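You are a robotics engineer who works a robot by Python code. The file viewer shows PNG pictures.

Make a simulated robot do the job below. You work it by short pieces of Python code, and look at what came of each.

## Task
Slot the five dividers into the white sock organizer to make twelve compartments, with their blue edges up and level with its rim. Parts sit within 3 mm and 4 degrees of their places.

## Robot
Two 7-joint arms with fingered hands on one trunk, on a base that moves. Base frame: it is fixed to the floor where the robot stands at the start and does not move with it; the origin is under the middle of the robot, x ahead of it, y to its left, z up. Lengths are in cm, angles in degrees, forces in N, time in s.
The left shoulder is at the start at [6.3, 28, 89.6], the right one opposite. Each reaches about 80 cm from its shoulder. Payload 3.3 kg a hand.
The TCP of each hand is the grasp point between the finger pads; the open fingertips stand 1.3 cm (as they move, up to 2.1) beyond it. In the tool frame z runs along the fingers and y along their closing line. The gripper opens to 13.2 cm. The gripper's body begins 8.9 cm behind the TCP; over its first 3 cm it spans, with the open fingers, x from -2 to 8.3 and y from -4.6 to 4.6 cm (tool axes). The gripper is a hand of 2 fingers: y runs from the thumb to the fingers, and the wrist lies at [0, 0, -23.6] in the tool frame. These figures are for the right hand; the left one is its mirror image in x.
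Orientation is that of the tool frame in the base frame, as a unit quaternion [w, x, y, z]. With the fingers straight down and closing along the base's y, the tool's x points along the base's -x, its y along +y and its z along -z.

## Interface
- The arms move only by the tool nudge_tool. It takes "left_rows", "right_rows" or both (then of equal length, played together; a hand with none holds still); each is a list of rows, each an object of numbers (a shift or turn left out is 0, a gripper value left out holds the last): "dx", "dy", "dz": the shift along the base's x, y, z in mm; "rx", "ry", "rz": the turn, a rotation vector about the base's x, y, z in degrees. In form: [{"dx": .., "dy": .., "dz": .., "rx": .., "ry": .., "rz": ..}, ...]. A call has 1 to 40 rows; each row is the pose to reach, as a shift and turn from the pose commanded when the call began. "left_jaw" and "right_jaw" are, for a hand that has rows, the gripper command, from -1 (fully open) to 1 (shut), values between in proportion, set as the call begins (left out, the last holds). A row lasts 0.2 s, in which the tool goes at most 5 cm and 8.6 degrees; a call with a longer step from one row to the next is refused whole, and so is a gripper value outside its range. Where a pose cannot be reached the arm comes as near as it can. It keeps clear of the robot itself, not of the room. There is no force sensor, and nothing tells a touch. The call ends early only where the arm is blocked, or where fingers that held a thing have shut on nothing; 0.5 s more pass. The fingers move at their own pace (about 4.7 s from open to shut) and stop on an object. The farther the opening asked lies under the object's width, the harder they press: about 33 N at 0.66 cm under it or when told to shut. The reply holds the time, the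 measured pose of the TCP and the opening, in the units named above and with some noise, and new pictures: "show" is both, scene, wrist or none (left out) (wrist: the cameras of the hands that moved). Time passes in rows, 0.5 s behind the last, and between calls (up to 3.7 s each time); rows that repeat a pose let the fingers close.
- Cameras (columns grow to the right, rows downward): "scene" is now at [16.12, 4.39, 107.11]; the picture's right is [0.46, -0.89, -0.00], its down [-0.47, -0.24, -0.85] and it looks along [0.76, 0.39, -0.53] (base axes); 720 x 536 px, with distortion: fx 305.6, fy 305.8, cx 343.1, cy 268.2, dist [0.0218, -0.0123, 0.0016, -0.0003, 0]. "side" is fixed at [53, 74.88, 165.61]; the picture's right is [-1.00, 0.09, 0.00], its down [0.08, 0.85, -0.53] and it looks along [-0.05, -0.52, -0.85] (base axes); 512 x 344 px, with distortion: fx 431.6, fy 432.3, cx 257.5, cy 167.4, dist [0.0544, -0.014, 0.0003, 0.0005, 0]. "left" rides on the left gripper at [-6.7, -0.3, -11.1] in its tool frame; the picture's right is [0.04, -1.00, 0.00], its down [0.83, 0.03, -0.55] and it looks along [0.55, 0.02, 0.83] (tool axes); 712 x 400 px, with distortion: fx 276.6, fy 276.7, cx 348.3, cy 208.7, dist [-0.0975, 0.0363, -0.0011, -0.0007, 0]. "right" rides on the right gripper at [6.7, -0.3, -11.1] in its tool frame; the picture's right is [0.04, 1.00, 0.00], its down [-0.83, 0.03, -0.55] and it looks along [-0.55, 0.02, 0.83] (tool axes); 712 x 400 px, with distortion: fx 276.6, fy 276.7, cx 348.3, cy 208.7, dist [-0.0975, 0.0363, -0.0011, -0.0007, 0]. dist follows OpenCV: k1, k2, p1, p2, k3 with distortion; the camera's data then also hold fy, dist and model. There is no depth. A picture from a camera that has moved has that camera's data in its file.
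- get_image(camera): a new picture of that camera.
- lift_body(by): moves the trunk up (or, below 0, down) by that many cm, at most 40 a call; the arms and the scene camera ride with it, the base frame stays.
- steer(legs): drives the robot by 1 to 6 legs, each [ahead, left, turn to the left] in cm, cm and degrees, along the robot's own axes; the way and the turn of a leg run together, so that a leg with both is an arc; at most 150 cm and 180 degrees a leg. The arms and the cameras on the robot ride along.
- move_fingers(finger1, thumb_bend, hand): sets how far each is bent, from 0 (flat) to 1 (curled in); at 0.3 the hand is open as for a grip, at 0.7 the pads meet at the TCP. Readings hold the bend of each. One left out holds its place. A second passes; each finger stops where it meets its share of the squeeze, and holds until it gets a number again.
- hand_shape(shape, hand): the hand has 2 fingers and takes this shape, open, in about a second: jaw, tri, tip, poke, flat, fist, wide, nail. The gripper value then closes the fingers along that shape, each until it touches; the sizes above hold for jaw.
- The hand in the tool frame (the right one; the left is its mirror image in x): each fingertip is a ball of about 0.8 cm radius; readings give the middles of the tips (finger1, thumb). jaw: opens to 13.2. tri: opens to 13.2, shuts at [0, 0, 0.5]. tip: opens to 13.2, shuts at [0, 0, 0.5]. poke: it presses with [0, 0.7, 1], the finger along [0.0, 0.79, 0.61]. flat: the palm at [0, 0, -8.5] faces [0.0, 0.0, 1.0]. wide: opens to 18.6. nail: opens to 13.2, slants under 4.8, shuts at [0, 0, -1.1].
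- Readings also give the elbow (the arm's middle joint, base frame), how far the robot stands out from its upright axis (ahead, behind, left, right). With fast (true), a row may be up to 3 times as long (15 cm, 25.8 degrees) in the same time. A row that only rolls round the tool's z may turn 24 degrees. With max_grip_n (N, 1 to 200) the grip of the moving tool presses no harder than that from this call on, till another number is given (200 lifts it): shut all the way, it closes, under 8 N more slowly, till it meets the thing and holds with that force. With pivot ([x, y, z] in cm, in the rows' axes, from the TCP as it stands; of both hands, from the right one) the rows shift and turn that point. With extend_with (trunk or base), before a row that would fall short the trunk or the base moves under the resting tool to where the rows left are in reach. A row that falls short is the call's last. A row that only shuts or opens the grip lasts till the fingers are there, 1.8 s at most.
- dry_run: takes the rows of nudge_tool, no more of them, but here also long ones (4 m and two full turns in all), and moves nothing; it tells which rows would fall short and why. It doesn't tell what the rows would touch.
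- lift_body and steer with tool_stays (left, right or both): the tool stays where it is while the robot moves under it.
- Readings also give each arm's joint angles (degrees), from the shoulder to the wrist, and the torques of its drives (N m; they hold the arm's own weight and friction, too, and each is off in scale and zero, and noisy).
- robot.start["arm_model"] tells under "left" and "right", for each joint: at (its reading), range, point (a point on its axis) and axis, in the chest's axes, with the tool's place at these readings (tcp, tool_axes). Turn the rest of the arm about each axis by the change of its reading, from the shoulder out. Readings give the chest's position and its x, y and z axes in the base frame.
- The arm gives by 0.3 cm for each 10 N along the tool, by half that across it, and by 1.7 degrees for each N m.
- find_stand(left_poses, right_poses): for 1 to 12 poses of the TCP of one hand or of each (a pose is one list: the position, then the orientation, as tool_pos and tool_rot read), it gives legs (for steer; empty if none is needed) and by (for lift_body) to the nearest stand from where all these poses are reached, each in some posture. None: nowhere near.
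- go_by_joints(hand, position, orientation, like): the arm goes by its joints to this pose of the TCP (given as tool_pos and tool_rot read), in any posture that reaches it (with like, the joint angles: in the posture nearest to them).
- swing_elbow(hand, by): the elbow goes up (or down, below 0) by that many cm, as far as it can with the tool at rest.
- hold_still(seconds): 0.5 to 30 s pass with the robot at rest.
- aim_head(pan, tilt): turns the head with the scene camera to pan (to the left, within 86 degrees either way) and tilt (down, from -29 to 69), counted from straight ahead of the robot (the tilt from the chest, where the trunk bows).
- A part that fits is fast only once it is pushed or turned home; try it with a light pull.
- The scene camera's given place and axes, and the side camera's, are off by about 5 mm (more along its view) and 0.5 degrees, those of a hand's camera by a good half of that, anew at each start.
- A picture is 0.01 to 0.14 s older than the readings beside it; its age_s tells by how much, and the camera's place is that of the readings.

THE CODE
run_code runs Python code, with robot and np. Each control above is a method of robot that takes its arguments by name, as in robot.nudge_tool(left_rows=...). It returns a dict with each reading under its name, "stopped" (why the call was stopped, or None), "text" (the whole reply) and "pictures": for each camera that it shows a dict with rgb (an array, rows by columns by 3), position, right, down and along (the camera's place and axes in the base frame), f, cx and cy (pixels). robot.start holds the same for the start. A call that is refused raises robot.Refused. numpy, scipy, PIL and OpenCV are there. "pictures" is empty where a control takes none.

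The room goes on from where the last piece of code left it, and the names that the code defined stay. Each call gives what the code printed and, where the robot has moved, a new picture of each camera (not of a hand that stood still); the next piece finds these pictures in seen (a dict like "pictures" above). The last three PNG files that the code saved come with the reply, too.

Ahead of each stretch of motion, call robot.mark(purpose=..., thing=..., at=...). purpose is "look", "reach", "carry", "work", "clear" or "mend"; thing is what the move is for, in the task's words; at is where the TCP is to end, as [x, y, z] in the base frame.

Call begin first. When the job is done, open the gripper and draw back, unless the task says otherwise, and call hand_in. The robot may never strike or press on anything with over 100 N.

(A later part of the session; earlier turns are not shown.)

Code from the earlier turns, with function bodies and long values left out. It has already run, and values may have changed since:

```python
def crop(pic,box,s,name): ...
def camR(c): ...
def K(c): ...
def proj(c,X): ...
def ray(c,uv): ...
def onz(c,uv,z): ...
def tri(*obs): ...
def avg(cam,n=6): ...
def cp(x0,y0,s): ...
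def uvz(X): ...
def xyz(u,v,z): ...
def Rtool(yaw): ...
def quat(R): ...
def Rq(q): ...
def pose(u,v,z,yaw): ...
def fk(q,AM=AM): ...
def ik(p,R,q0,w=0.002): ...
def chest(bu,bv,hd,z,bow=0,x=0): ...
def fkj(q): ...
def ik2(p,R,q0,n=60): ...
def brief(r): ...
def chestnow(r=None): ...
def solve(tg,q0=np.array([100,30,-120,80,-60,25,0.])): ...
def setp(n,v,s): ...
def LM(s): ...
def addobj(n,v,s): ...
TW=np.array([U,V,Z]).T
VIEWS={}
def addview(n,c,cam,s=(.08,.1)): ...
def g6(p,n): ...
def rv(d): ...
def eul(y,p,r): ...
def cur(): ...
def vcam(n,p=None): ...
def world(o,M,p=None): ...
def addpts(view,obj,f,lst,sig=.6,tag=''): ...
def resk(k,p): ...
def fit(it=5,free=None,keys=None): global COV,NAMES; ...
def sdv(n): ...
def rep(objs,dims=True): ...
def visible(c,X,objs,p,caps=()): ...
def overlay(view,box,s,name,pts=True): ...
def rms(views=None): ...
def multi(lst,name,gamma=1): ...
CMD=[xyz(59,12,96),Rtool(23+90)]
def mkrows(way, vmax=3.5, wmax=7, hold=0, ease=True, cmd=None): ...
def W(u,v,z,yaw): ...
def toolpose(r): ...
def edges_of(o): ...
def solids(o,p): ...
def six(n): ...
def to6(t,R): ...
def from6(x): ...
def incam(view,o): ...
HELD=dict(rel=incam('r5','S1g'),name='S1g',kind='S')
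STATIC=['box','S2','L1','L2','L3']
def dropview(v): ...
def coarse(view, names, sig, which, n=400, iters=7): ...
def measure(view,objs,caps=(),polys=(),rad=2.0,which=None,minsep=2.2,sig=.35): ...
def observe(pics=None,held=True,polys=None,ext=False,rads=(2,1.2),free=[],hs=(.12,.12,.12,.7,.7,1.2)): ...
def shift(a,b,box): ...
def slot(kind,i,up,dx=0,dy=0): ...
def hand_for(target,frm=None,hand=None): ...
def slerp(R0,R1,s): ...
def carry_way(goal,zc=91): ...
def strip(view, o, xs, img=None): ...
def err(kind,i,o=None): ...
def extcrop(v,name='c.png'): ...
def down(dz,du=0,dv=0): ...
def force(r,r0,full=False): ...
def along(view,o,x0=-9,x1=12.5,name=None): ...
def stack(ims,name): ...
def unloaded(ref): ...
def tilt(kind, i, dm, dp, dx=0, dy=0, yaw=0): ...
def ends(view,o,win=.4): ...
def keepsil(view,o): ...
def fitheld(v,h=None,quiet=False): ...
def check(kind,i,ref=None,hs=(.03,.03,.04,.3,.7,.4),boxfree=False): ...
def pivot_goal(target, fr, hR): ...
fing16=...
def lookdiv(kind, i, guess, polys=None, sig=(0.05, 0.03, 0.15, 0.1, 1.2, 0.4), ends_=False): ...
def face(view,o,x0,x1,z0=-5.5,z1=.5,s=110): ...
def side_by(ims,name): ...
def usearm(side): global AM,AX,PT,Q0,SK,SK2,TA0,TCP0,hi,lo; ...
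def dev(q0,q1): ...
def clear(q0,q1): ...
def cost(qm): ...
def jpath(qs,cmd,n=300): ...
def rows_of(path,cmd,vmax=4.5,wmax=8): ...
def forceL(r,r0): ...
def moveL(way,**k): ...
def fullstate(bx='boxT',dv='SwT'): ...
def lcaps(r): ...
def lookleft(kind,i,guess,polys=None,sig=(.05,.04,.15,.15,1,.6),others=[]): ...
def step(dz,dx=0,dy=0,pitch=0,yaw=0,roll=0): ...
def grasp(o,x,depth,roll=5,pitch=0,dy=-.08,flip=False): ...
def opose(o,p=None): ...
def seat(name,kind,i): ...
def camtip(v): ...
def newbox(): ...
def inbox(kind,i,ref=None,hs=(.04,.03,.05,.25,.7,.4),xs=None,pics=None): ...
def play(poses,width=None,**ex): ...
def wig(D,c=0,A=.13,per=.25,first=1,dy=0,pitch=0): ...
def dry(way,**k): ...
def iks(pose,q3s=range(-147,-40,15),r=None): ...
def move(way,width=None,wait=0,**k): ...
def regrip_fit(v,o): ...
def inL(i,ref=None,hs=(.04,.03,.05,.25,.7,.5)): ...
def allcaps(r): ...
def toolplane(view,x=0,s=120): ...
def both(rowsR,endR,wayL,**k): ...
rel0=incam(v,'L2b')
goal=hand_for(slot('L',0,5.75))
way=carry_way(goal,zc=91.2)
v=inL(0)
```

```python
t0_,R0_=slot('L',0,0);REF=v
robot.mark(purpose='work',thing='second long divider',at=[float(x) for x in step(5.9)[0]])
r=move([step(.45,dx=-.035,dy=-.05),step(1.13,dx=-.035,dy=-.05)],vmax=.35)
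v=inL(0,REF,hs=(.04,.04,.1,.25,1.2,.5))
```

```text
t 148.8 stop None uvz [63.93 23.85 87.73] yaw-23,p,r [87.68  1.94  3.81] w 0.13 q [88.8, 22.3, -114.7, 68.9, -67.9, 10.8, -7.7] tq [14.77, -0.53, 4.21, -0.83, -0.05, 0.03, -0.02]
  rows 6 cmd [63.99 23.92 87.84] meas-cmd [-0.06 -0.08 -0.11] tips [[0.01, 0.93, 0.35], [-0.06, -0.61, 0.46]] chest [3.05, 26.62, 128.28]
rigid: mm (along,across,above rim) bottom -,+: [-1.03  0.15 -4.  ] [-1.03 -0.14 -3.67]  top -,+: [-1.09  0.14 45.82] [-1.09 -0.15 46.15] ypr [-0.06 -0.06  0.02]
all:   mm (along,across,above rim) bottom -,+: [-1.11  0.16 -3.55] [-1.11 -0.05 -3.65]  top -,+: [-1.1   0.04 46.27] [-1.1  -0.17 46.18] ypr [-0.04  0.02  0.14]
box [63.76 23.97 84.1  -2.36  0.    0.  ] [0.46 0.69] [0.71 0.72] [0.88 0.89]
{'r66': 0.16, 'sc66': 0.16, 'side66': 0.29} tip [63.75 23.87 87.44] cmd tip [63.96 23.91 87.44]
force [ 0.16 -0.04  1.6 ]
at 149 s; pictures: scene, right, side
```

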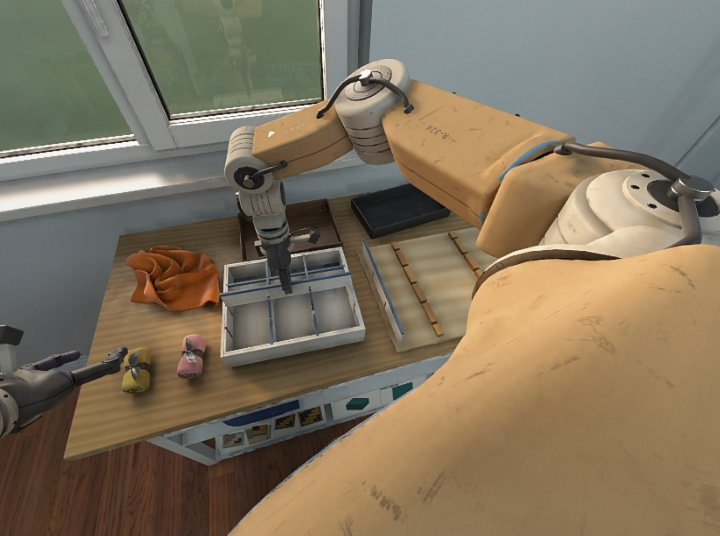

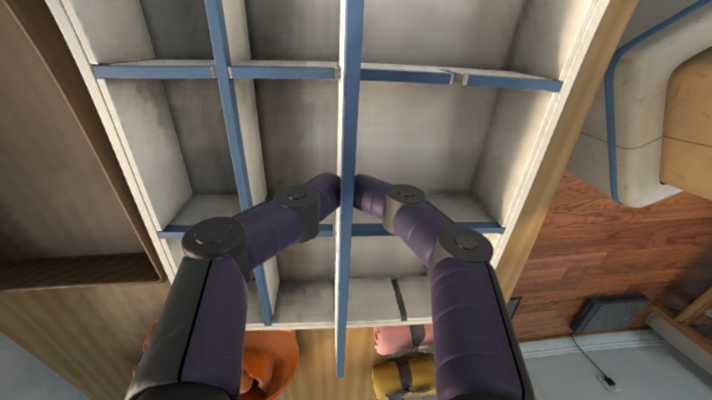

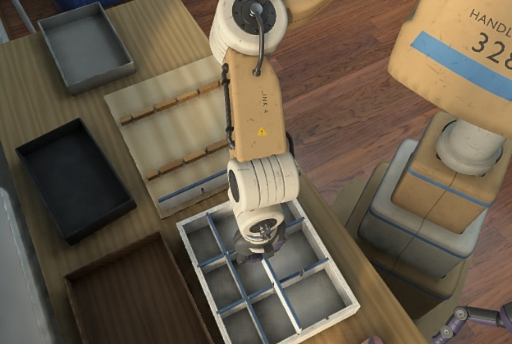

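```python
ps=wig(2.1,c=.06,A=.115,per=.3,first=1,dy=-.01);ps[0]=step(.06,dx=.15,dy=-.005)
r=play(ps)
v=inL(0,REF,hs=(.06,.04,.1,.25,1.6,.5))
```

```text
t 152.2 stop None uvz [64.01 23.84 85.74] yaw-23,p,r [87.68  1.94  3.81] w 0.15 q [86.2, 21.0, -115.5, 65.7, -65.9, 10.3, -8.9] tq [15.1, -0.33, 4.12, -0.89, -0.18, 0.02, -0.03]
  rows 14 cmd [64.   23.98 85.74] meas-cmd [ 0.02 -0.14  0.  ]
rigid: mm (along,across,above rim) bottom -,+: [ -0.78   0.04 -23.87] [ -0.78  -0.16 -23.81]  top -,+: [-0.79 -0.09 25.95] [-0.79 -0.29 26.01] ypr [-0.04 -0.01  0.15]
all:   mm (along,across,above rim) bottom -,+: [ -0.75   0.23 -23.47] [ -0.75  -0.39 -23.55]  top -,+: [-0.74 -0.04 26.35] [-0.74 -0.66 26.27] ypr [-0.12  0.02  0.31]
box [63.75 23.97 84.1  -2.34  0.    0.  ] [0.41 0.71] [0.64 0.64] [0.87 0.88]
{'r67': 0.17, 'sc67': 0.28, 'side67': 0.44} tip [63.76 23.9  85.42] cmd tip [63.97 23.97 85.34]
force [0.13 0.38 0.79]
at 152 s; pictures: scene, right, side
```

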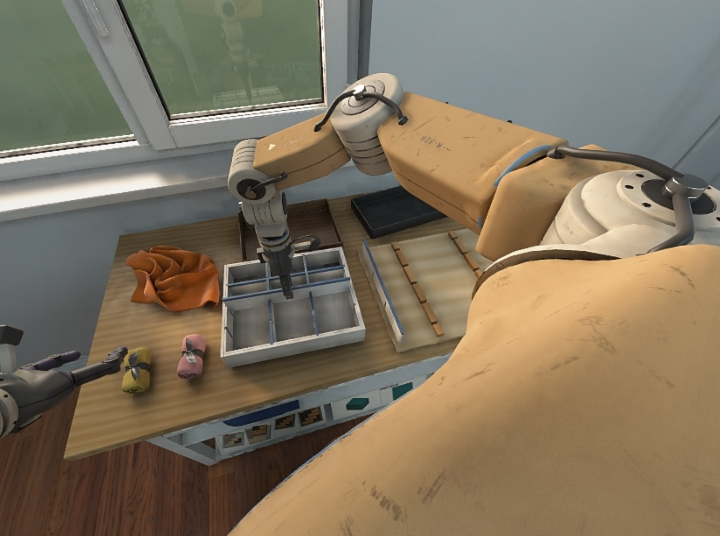

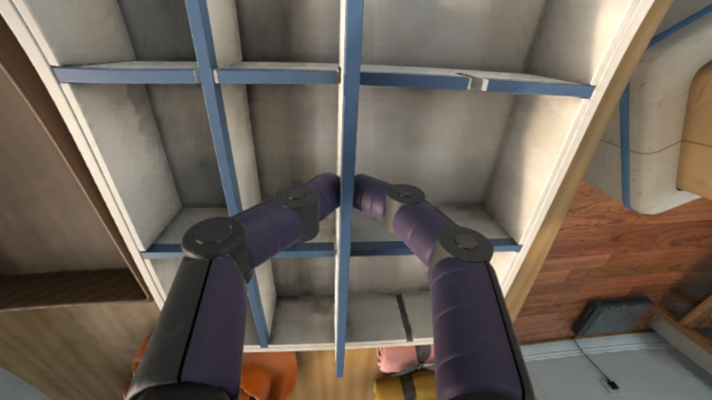

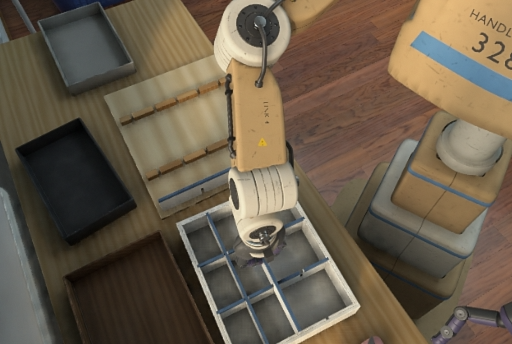

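```python
r=play(wig(1.5,c=.05,A=.115,per=.3,first=1,dy=.01))
v=inL(0,REF,hs=(.06,.04,.1,.25,1.2,.5));vlast=v
```

```text
t 154.7 stop None uvz [64.03 23.99 84.11] yaw-23,p,r [87.68  1.94  3.81] w 0.15 q [84.2, 19.7, -116.2, 62.7, -64.3, 10.5, -10.1] tq [15.61, 0.31, 4.33, -1.0, 0.24, -0.14, -0.01]
  rows 10 cmd [63.99 24.03 84.24] meas-cmd [ 0.04 -0.04 -0.13]
rigid: mm (along,across,above rim) bottom -,+: [  0.01  -0.12 -38.66] [  0.01  -0.5  -38.76]  top -,+: [ 0.03 -0.41 11.16] [ 0.03 -0.8  11.06] ypr [-0.08  0.02  0.34]
all:   mm (along,across,above rim) bottom -,+: [ -0.11  -0.16 -40.48] [ -0.13  -0.24 -37.39]  top -,+: [-0.64 -0.61  9.34] [-0.65 -0.69 12.43] ypr [-0.01 -0.61  0.52]
box [63.75 23.97 84.1  -2.34  0.    0.  ] [0.5  0.72] [0.64 0.64] [0.81 0.82]
{'r68': 0.28, 'sc68': 0.33, 'side68': 0.29} tip [63.79 23.98 83.9 ] cmd tip [63.96 24.02 83.84]
force [-0.82 -0.74  1.38]
at 155 s; pictures: scene, right, side
```

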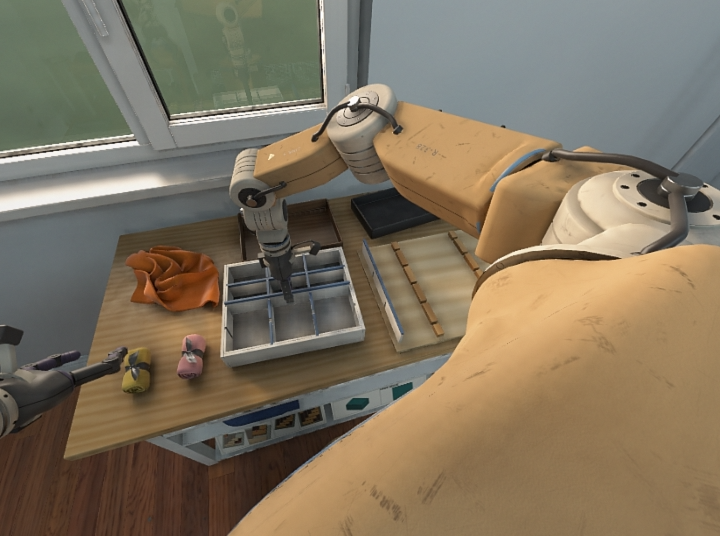

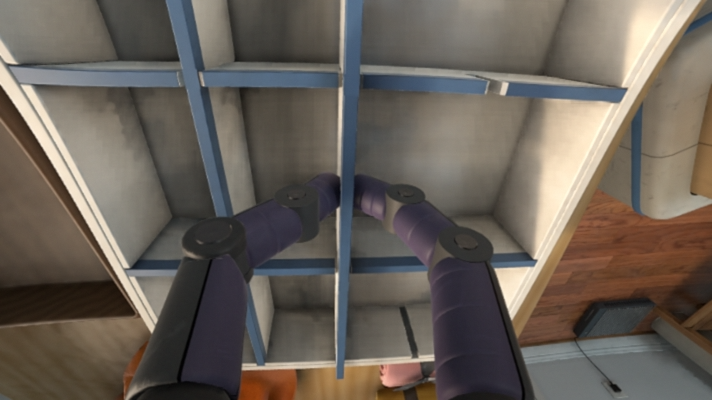

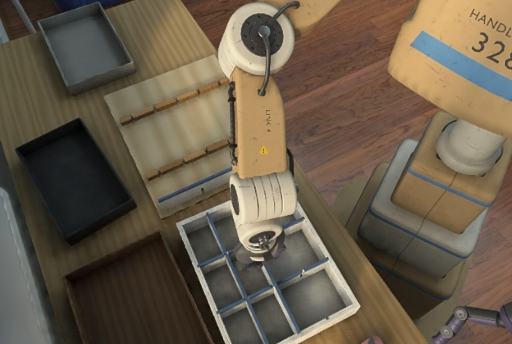

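```python
ps=wig(.9,c=-.025,A=.115,per=.3,first=-1,dy=.035)+[step(1.13,dx=-.015,dy=.035),step(1.32,dx=-.02,dy=.035)];ps[0]=step(.06,dx=-.14,dy=.025)
r=play(ps)
HELD.update(rel=incam('r67','Lh67'),name='Lh67')
v=inL(0,REF,hs=(.04,.04,.05,.25,.5,.5))
pl=avg('left',4);crop(pl,(412,0,712,200),4,'a.png');crop(VIEWS[v]['c'],(220,240,460,400),5,'b.png')
```

```text
t 156.8 stop None uvz [64.01 24.11 83.07] yaw-23,p,r [87.68  1.94  3.81] w 0.16 q [82.6, 18.9, -116.7, 60.8, -63.1, 10.3, -10.7] tq [13.36, -0.91, 3.27, -0.9, 0.3, 0.2, -0.08]
  rows 8 cmd [63.95 24.01 82.92] meas-cmd [0.05 0.09 0.15]
rigid: mm (along,across,above rim) bottom -,+: [  0.08   0.7  -50.06] [  0.08   0.31 -50.17]  top -,+: [ 0.1   0.49 -0.24] [ 0.1   0.1  -0.35] ypr [-0.08  0.02  0.24]
all:   mm (along,across,above rim) bottom -,+: [ -0.28   0.3  -48.83] [ -0.28   0.16 -49.66]  top -,+: [-0.13  0.19  0.99] [-0.13  0.05  0.16] ypr [-0.03  0.16  0.13]
box [63.74 23.97 84.1  -2.34  0.    0.  ] [0.45 0.71] [0.75 0.76] [0.64 0.66]
{'r69': 0.28, 'sc69': 0.3, 'side69': 0.29} tip [63.7  23.98 82.76] cmd tip [63.93 24.   82.52]
force [ 0.51 -0.98  6.24]
at 157 s; pictures: scene, right, side, a.png, b.png
```

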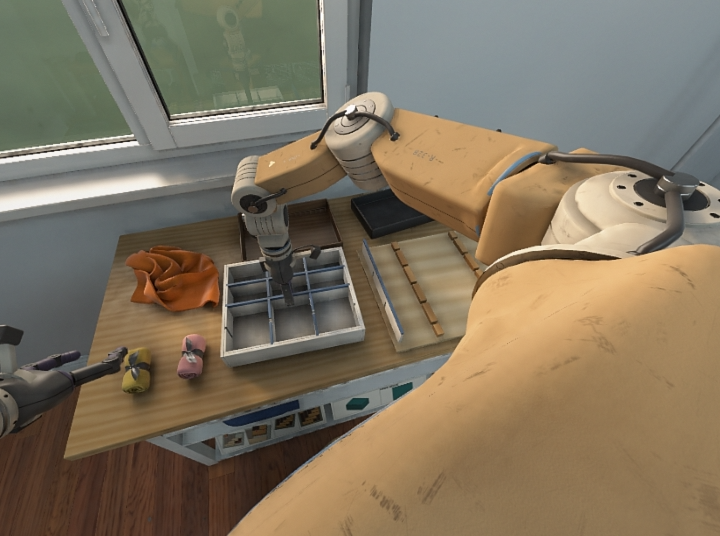

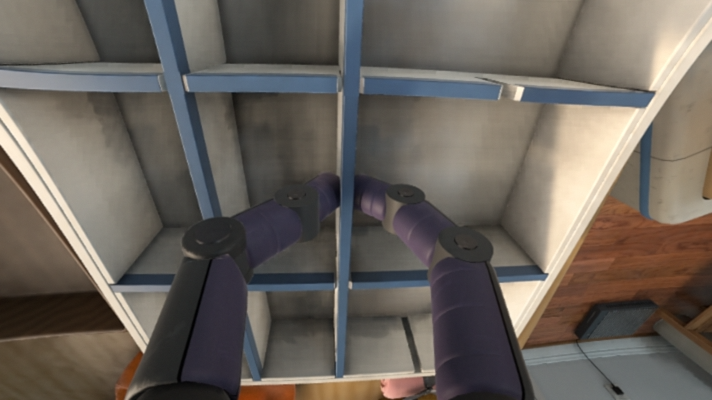

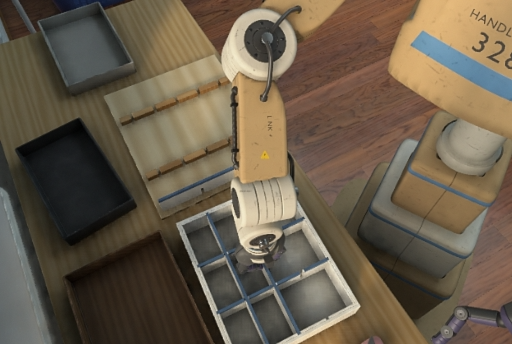

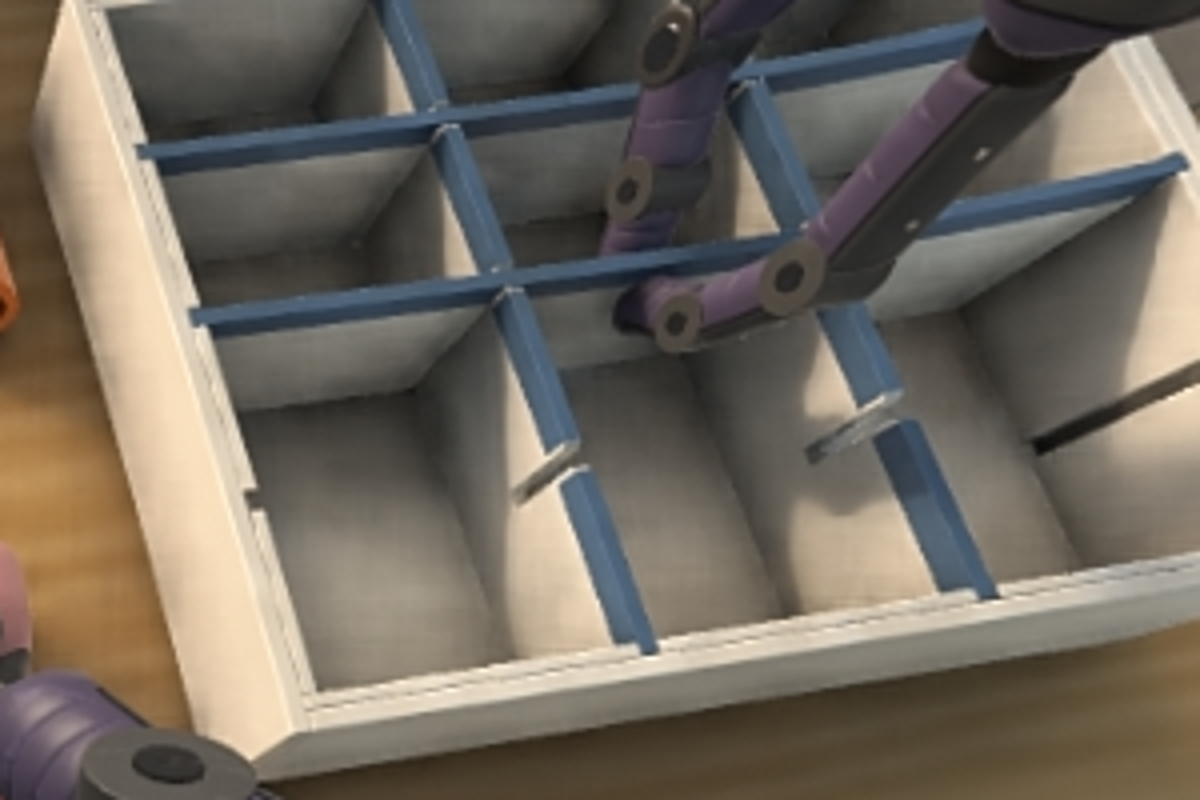

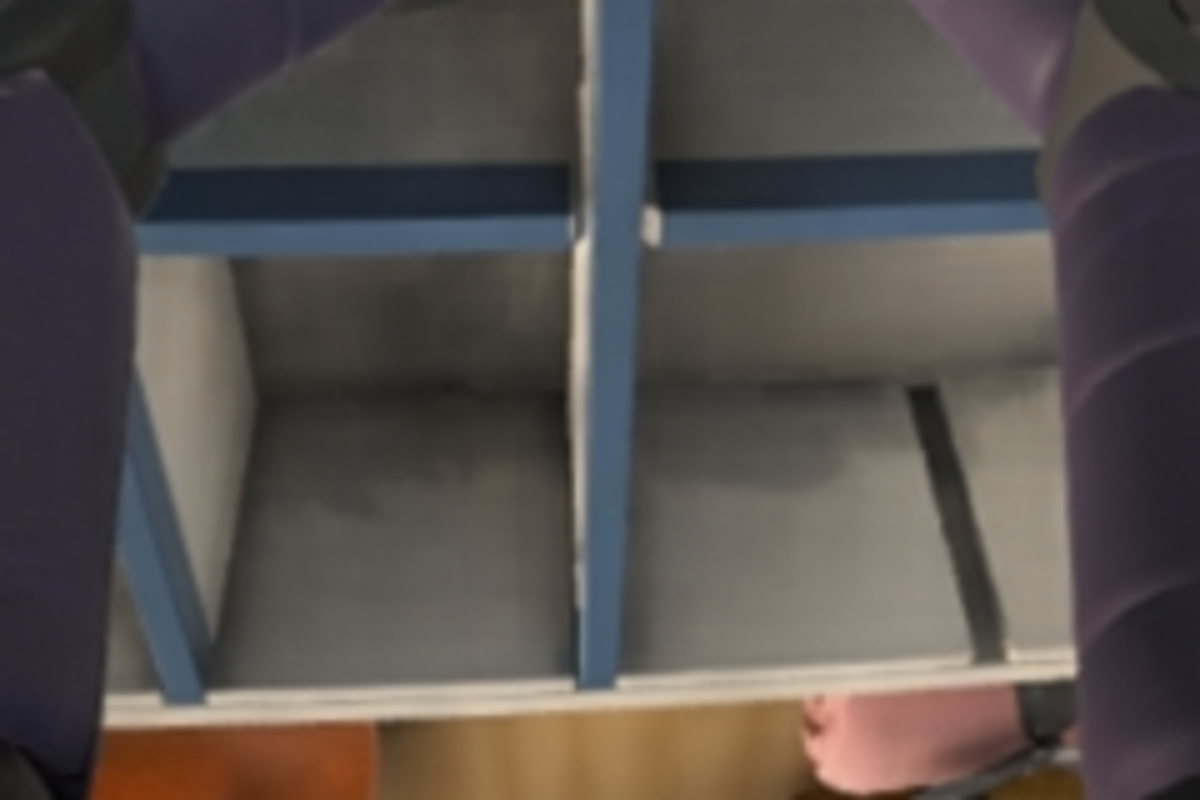

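```python
G=grasp('L3b',0,1.25,pitch=2,roll=4.2,dy=-.14); pre=(G[0]+[0,0,3.0],G[1])
way=[step(-3.2),(CMD[0]+[0,0,4.7]+(pre[0]-CMD[0])*[.12,.12,0],slerp(CMD[1],pre[1],.1)),(pre[0]+[0,0,1.5]-(pre[0]-CMD[0])*[.1,.1,0],slerp(CMD[1],pre[1],.92)),pre]
rows=mkrows(way,vmax=3.5,wmax=7.5);rows+=[{**rows[-1],'dz':rows[-1]['dz']-d} for d in(7,16,24,28.5,30)]
d=robot.dry_run(right_rows=rows)['text'];print(d[:100]);assert d.startswith('every row')
robot.mark(purpose='clear',thing='second long divider',at=[float(x) for x in CMD[0]])
r=move([tuple(CMD)],width=2.0);seat('Lin0','L',0)
robot.mark(purpose='reach',thing='third long divider',at=[float(x) for x in G[0]])
r=robot.nudge_tool(right_rows=rows);CMD[:]=[G[0].copy(),G[1].copy()];brief(r)
v=observe(held=False,polys=fing16);print('tip',camtip(v)@TW,g6(cur(),'L3b')); rel0=incam(v,'L3b'); vpre=v
overlay(v,(0,0,712,400),2,'a.png')
```

```text
every row is in reach
right fingertips at the last pose, as now bent (base frame): [[56.5, 26.5, 82.
t 157.8 stop None uvz [64.01 24.09 82.86] yaw-23,p,r [87.68  1.94  3.81] w 2.28 q [82.4, 18.8, -116.7, 60.5, -63.0, 10.3, -10.8] tq [15.01, 0.55, 3.73, -0.85, -0.08, -0.01, -0.05]
  rows 1 cmd [63.95 24.01 82.92] meas-cmd [ 0.06  0.08 -0.06] tips [[0.04, 1.76, 0.5], [-0.01, -1.95, 0.36]] chest [3.04, 26.61, 128.28]
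t 162.6 stop None uvz [62.37  1.46 83.41] yaw-23,p,r [-0.2   1.95  4.25] w 2.08 q [75.1, 68.8, -104.8, 97.7, -58.9, -5.5, 58.8] tq [8.68, 1.85, 4.77, 0.73, -0.02, -0.03, 0.04]
coarse [0.61 0.72]
vr70 [ 0.06 -0.01  0.01 -0.06 -0.06 -0.03]
{('r70', 'box69'): (793, 0.34), ('r70', 'L3b'): (423, 0.25), ('r70', 'Sin1'): (99, 0.13), ('r70', 'Sin2'): (421, 0.14), ('r70', 'Lin1'): (366, 0.15), ('r70', 'Lin0'): (376, 0.28)}
tip [62.38  1.66 82.93] [62.35  1.71 84.13 -0.33  0.03 -0.02]
at 163 s; pictures: scene, right, side, a.png
```

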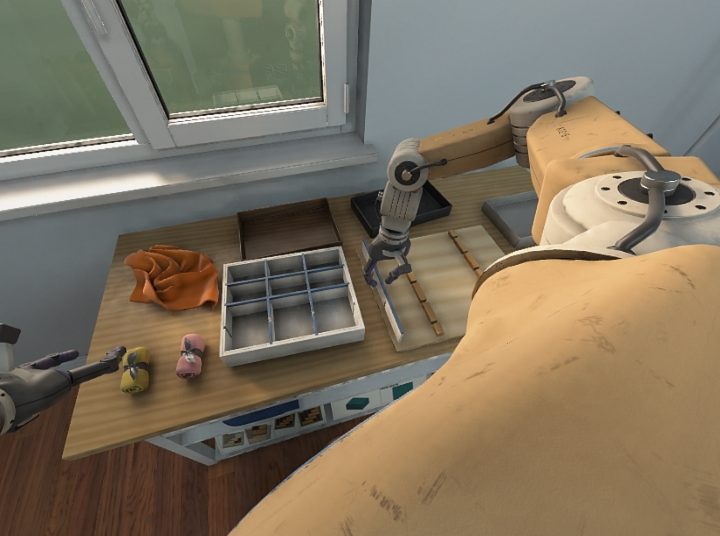

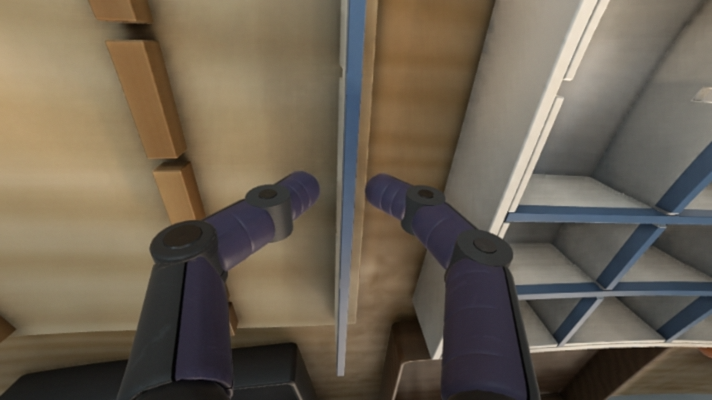

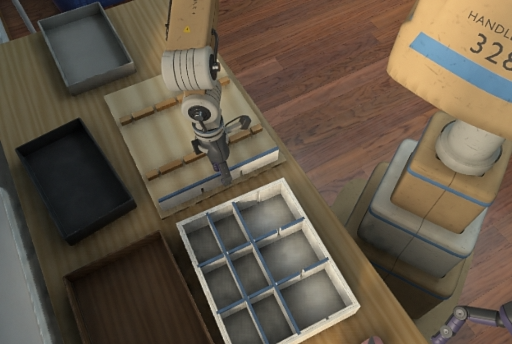

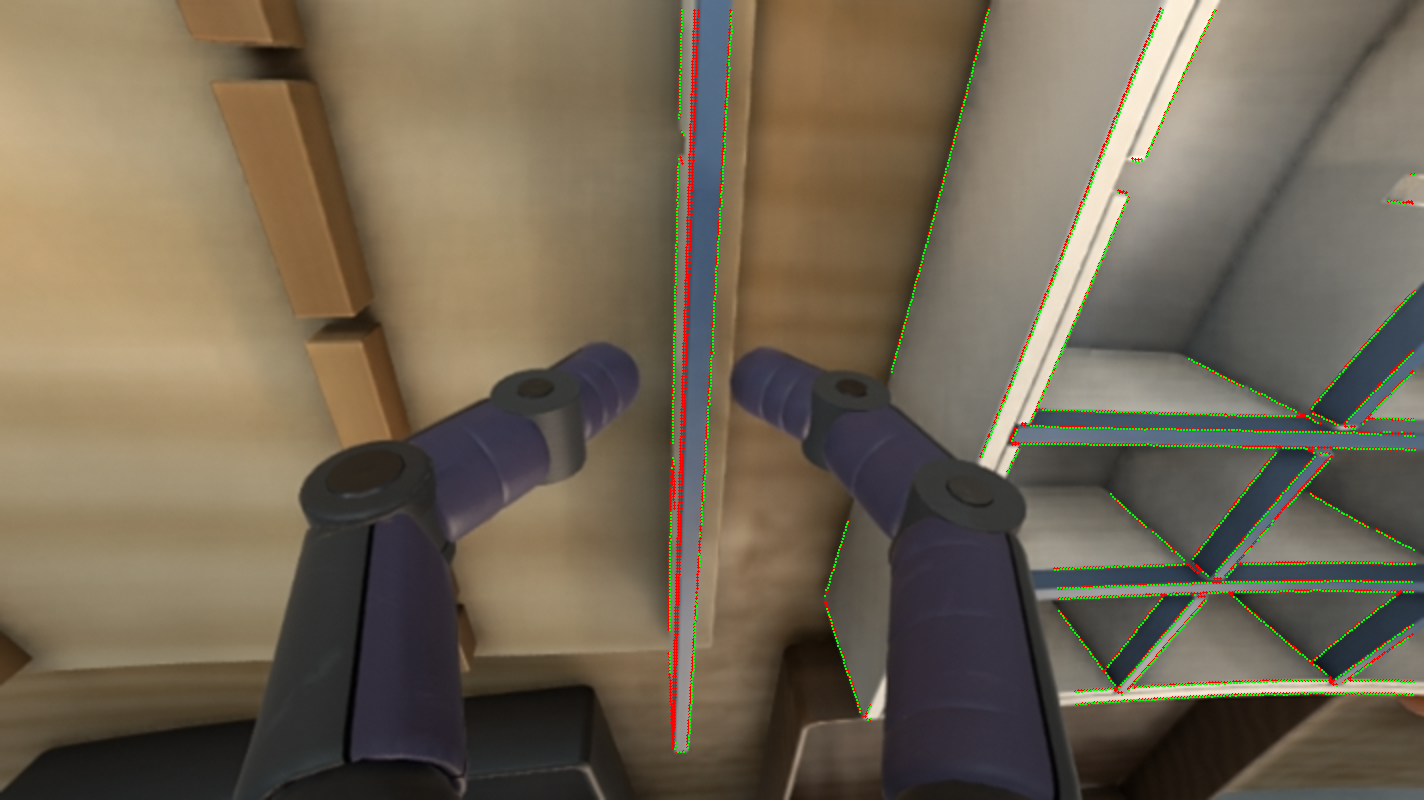

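```python
r=move([tuple(CMD)],width=0,max_grip_n=25)
STATIC.remove('L3b');HELD.update(rel=rel0,kind='L')
v=observe(hs=(.05,.08,.03,.4,.1,1.2));regrip_fit(v,'L3b')
x=g6(cur(),HELD['name'])-g6(cur(),'L3b');assert np.abs(x[:3]).max()<.4 and np.abs(x[3:]).max()<3
goal=hand_for(slot('L',-1,5.7));way=carry_way(goal,zc=91.2);print(uvz(goal[0]));d=robot.dry_run(right_rows=mkrows(way+[hand_for(slot('L',-1,-.3))]))['text'];print(d[:200]);assert d.startswith('every row')
robot.mark(purpose='carry',thing='third long divider',at=[float(x) for x in hand_for(slot('L',-1,0))[0]])
r=move(way)
v=inL(-1,hs=(.05,.05,.08,.3,1,1.2));v=inL(-1)
overlay(v,(0,0,712,400),2,'a.png');strip(v,HELD['name'],[(-7,-5.5),(-4,-2),(5.5,8),(9,11),(12,14)]).resize((840,533)).save('b.png')
```

```text
t 164.0 stop None uvz [62.37  1.47 83.39] yaw-23,p,r [-0.06  2.08  4.17] w 0.02 q [75.1, 68.8, -104.8, 97.7, -58.9, -5.5, 58.8] tq [8.06, 2.38, 4.72, 0.48, 0.03, 0.04, 0.02]
  rows 1 cmd [62.36  1.54 83.27] meas-cmd [ 0.01 -0.07  0.12] tips [[-0.07, 0.7, 0.55], [-0.05, -0.8, 0.44]] chest [3.23, 26.46, 128.0]
coarse [0.68 0.77]
coarse [0.32 0.67]
Lh71 [62.38  1.57 83.97 -0.27 -0.63  0.7 ] +- [0.04 0.02 0.14 0.05 0.59 0.13]
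in hand [-0.01  0.05  0.62] [-0.03 -2.76 -3.56]
vr71 [ 0.07 -0.01  0.04 -0.03 -0.08 -0.04]
{('r71', 'box69'): (824, 0.28), ('r71', 'Sin1'): (100, 0.14), ('r71', 'Sin2'): (422, 0.14), ('r71', 'Lin1'): (403, 0.15), ('r71', 'Lin0'): (379, 0.26), ('r71', 'Lh71'): (382, 0.16)}
[62.37  1.55 84.14 -0.22  0.02  0.83]
{('r71', 'box69'): (824, 0.28), ('r71', 'Sin1'): (100, 0.14), ('r71', 'Sin2'): (422, 0.14), ('r71', 'Lin1'): (403, 0.15), ('r71', 'Lin0'): (379, 0.26), ('r71', 'Lh71'): (382, 0.18)}
[57.91 24.2  88.94]
every row is in reach
right fingertips at the last pose, as now bent (base frame): [[43.2, 44.6, 82.5], [44.6, 45.2, 82.5]]
t 168.4 stop None uvz [57.75 24.21 89.08] yaw-23,p,r [87.67  1.99  3.08] w 0.01 q [93.1, 24.8, -115.1, 90.9, -67.1, 5.2, 10.1] tq [14.33, 0.33, 5.08, -0.4, -0.05, -0.01, -0.01]
  rows 17 cmd [57.91 24.2  88.94] meas-cmd [-0.16  0.01  0.14] tips [[-0.07, 0.7, 0.55], [-0.05, -0.8, 0.44]] chest [3.11, 26.72, 127.83]
rigid: mm (along,across,above rim) bottom -,+: [-1.28  1.97  8.67] [-1.28  1.75  9.31]  top -,+: [-1.39  1.98 58.5 ] [-1.39  1.75 59.13] ypr [-0.04 -0.13 -0.01]
all:   mm (along,across,above rim) bottom -,+: [-0.7   1.82  8.53] [-0.7   1.49  8.95]  top -,+: [-0.77  2.06 58.36] [-0.77  1.72 58.77] ypr [-0.07 -0.08 -0.27]
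box [63.75 23.98 84.1  -2.33  0.    0.  ] [0.53 0.72] [0.7 0.7] [0.89 0.91]
{'r72': 0.22, 'sc72': 0.25, 'side72': 0.15} tip [57.57 24.12 88.74] cmd tip [57.89 24.19 88.54]
rigid: mm (along,across,above rim) bottom -,+: [-0.7   1.82  8.54] [-0.7   1.49  8.95]  top -,+: [-0.77  2.06 58.36] [-0.77  1.72 58.77] ypr [-0.07 -0.08 -0.27]
all:   mm (along,across,above rim) bottom -,+: [-0.68  1.82  8.49] [-0.69  1.48  8.93]  top -,+: [-0.76  2.07 58.31] [-0.76  1.73 58.75] ypr [-0.07 -0.09 -0.29]
box [63.75 23.98 84.1  -2.33  0.    0.  ] [0.55 0.73] [0.7 0.7] [0.9 0.9]
{'r73': 0.17, 'sc73': 0.29, 'side73': 0.15} tip [57.57 24.12 88.74] cmd tip [57.89 24.19 88.54]
at 168 s; pictures: scene, right, side, a.png, b.png
```

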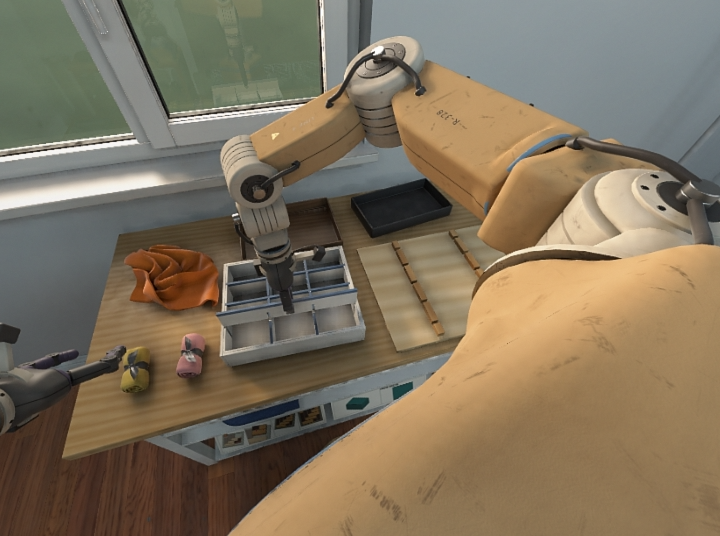

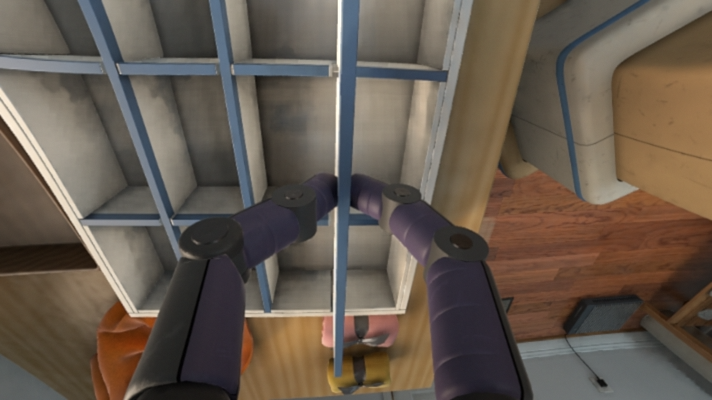

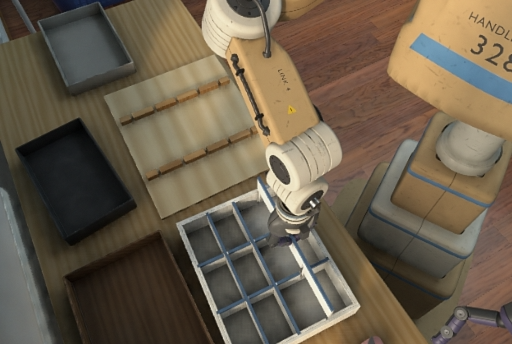

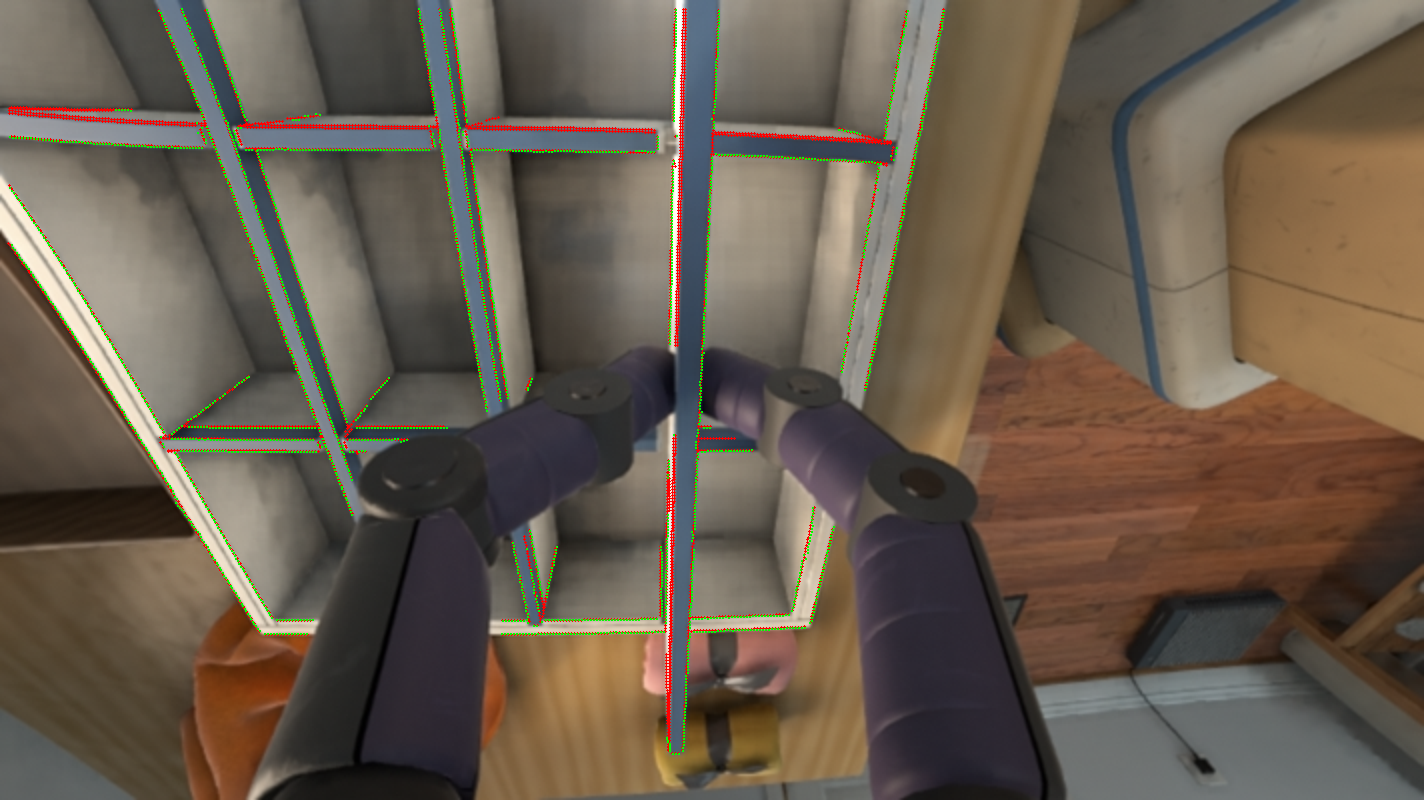

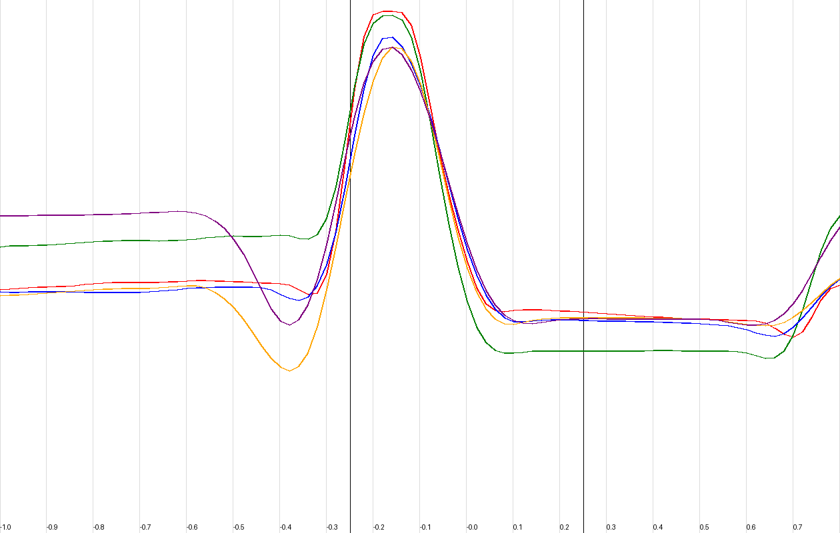

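```python
t0_,R0_=slot('L',-1,0)
r=move([step(.6,dx=.08,dy=-.15)],vmax=.3)
v=inL(-1);REF=v
```

```text
t 169.6 stop None uvz [57.95 24.25 88.48] yaw-23,p,r [87.67  1.99  3.08] w 0.01 q [92.3, 24.2, -115.5, 89.3, -66.6, 5.2, 9.1] tq [13.53, -0.23, 4.63, -0.49, -0.02, 0.02, -0.02]
  rows 5 cmd [58.06 24.27 88.34] meas-cmd [-0.11 -0.02  0.14] tips [[-0.07, 0.7, 0.55], [-0.05, -0.8, 0.44]] chest [3.11, 26.72, 127.83]
rigid: mm (along,across,above rim) bottom -,+: [ 0.7  -0.47  2.57] [ 0.7  -0.79  2.94]  top -,+: [ 0.64 -0.21 52.39] [ 0.64 -0.53 52.76] ypr [-0.06 -0.07 -0.3 ]
all:   mm (along,across,above rim) bottom -,+: [ 0.39 -0.47  2.56] [ 0.38 -0.76  3.19]  top -,+: [ 0.28 -0.24 52.38] [ 0.28 -0.53 53.01] ypr [-0.06 -0.12 -0.26]
box [63.75 23.97 84.1  -2.34  0.    0.  ] [0.52 0.72] [0.68 0.68] [0.9 0.9]
{'r74': 0.18, 'sc74': 0.22, 'side74': 0.15} tip [57.81 24.25 88.14] cmd tip [58.04 24.26 87.94]
at 170 s; pictures: scene, right, side
```

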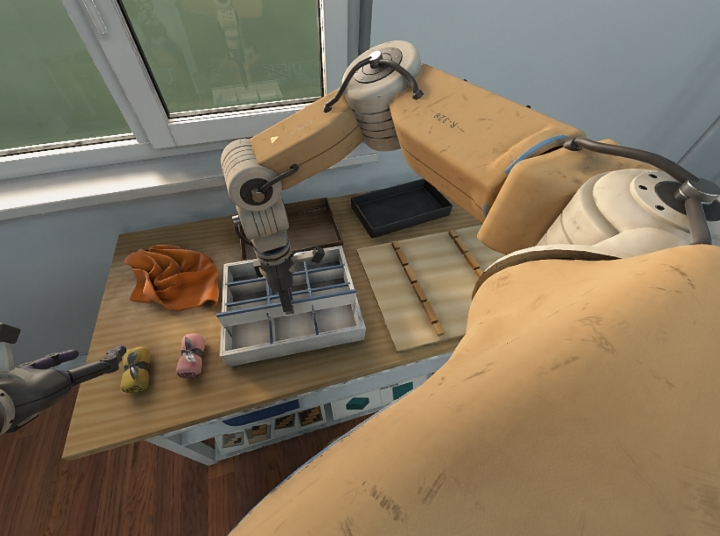

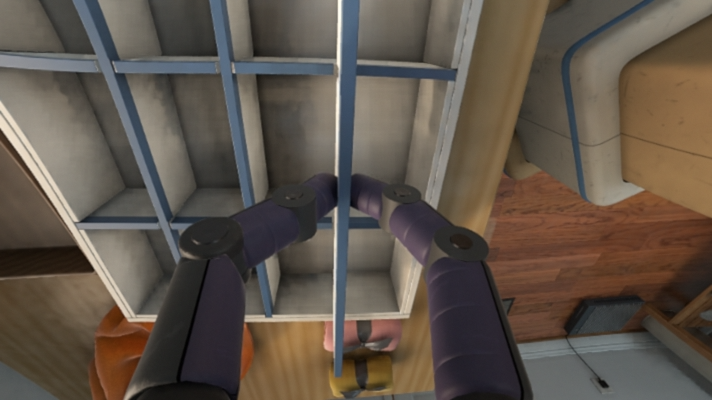

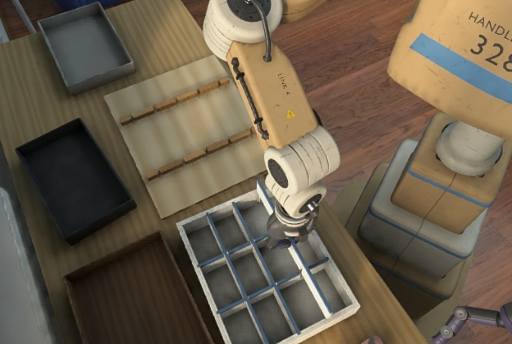

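```python
robot.mark(purpose='work',thing='third long divider',at=[float(x) for x in step(5.4)[0]])
r=move([step(.12,dx=-.03,dy=.048),step(.58,dx=-.03,dy=.048)],vmax=.22)
v=inL(-1,REF,hs=(.04,.04,.1,.25,1.2,.5))
```

```text
t 170.9 stop None uvz [58.05 24.21 87.8 ] yaw-23,p,r [87.67  1.99  3.08] w 0.01 q [91.5, 24.1, -115.7, 88.8, -66.0, 4.7, 8.8] tq [13.6, 0.38, 4.65, -0.39, 0.04, -0.02, -0.01]
  rows 5 cmd [58.01 24.24 87.76] meas-cmd [ 0.04 -0.03  0.04] tips [[-0.07, 0.7, 0.55], [-0.05, -0.8, 0.44]] chest [3.1, 26.72, 127.83]
rigid: mm (along,across,above rim) bottom -,+: [-0.11 -0.17 -3.24] [-0.12 -0.47 -2.58]  top -,+: [-0.23  0.03 46.58] [-0.23 -0.27 47.24] ypr [-0.06 -0.13 -0.23]
all:   mm (along,across,above rim) bottom -,+: [ 0.27 -0.11 -2.9 ] [ 0.27 -0.56 -2.6 ]  top -,+: [ 0.21  0.05 46.92] [ 0.21 -0.41 47.22] ypr [-0.09 -0.06 -0.18]
box [63.76 23.97 84.1  -2.34  0.    0.  ] [0.42 0.74] [0.66 0.66] [0.9 0.9]
{'r75': 0.27, 'sc75': 0.28, 'side75': 0.16} tip [57.78 24.2  87.56] cmd tip [57.99 24.23 87.36]
force [-0.11 -0.17  0.17]
at 171 s; pictures: scene, right, side
```

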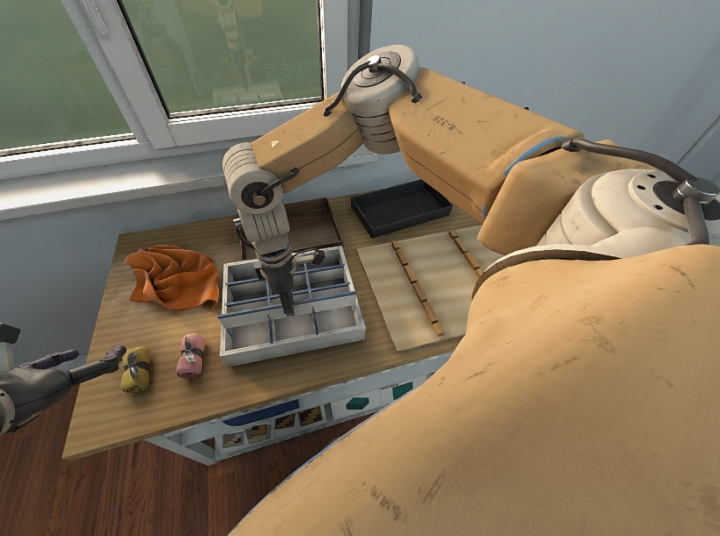

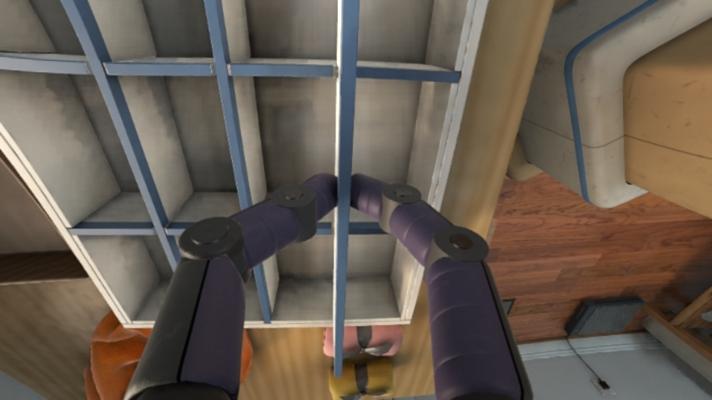

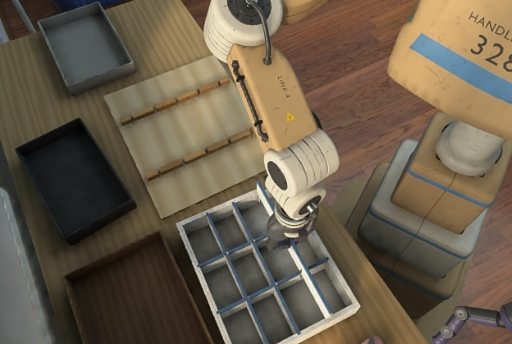

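```python
r=play(wig(2.1,c=-.025,A=.11,per=.3,first=-1,dy=.02))
v=inL(-1,REF,hs=(.06,.04,.1,.25,1.6,.5));vmid=v
```

```text
t 174.1 stop None uvz [58.02 24.15 85.61] yaw-23,p,r [87.67  1.96  3.24] w 0.01 q [88.6, 23.2, -116.6, 85.8, -64.0, 3.5, 7.1] tq [13.34, -0.54, 4.17, -0.61, -0.2, 0.02, -0.03]
  rows 14 cmd [57.99 24.22 85.66] meas-cmd [ 0.02 -0.07 -0.05]
rigid: mm (along,across,above rim) bottom -,+: [ -0.18   0.01 -24.69] [ -0.18  -0.51 -24.55]  top -,+: [-0.2   0.11 25.13] [-0.2  -0.41 25.28] ypr [-0.1  -0.03 -0.12]
all:   mm (along,across,above rim) bottom -,+: [ -0.85  -0.07 -23.13] [ -0.86  -0.28 -25.32]  top -,+: [-0.48 -0.05 26.69] [-0.49 -0.26 24.5 ] ypr [-0.04  0.43 -0.02]
box [63.76 23.97 84.1  -2.35  0.    0.  ] [0.66 0.71] [0.64 0.64] [0.87 0.87]
{'r76': 0.17, 'sc76': 0.26, 'side76': 0.14} tip [57.78 24.16 85.38] cmd tip [57.97 24.21 85.26]
force [-0.07  0.59  0.58]
at 174 s; pictures: scene, right, side
```

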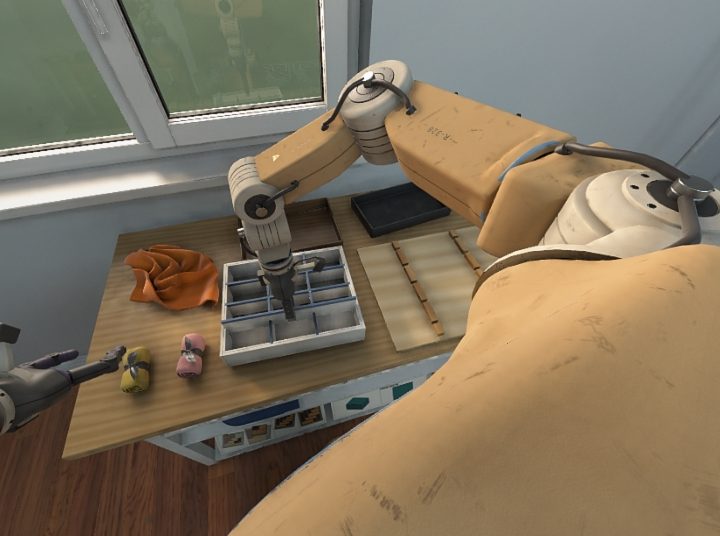

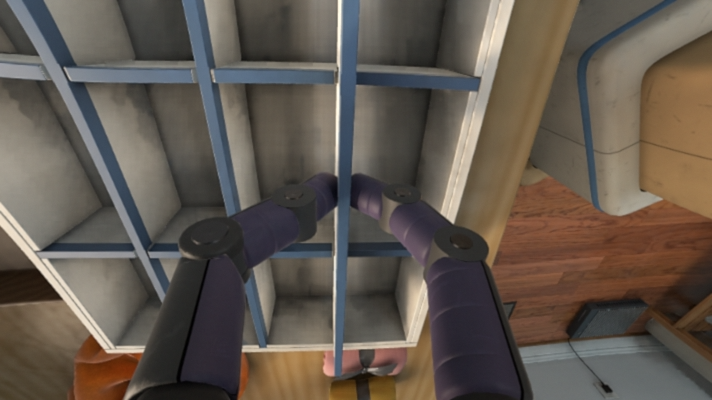

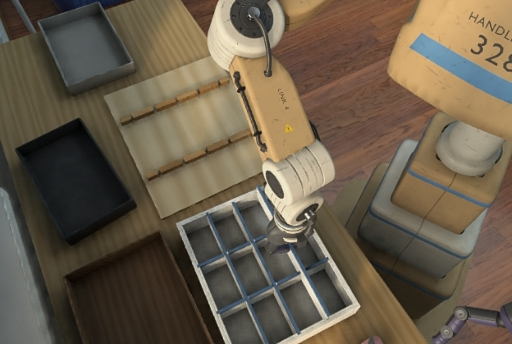

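```python
ps=wig(1.5,c=.035,A=.115,per=.3,first=1,dy=.01);ps[0]=step(.07,dx=.15,dy=.005)
r=play(ps)
v=inL(-1,REF,hs=(.06,.04,.1,.25,1.2,.5))
```

```text
t 176.5 stop None uvz [58.01 24.32 84.16] yaw-23,p,r [87.61  2.    3.5 ] w 0.01 q [86.6, 22.2, -117.2, 83.1, -62.6, 3.0, 5.9] tq [14.46, -0.95, 5.37, -0.93, 0.89, -0.44, -0.02]
  rows 10 cmd [57.98 24.26 84.16] meas-cmd [0.03 0.06 0.  ]
rigid: mm (along,across,above rim) bottom -,+: [ -0.26  -0.13 -37.93] [ -0.27  -0.64 -40.52]  top -,+: [ 0.18 -0.13 11.89] [ 0.17 -0.64  9.3 ] ypr [-0.1   0.51  0.  ]
all:   mm (along,across,above rim) bottom -,+: [  0.68  -0.37 -41.37] [  0.65  -0.2  -37.03]  top -,+: [-0.06 -0.48  8.45] [-0.1  -0.31 12.79] ypr [ 0.03 -0.85  0.12]
box [63.76 23.97 84.1  -2.35  0.    0.  ] [0.36 0.71] [0.57 0.59] [0.81 0.82]
{'r77': 0.3, 'sc77': 0.29, 'side77': 0.15} tip [57.81 24.22 83.88] cmd tip [57.96 24.24 83.76]
force [-1.62 -3.03  1.56]
at 177 s; pictures: scene, right, side
```

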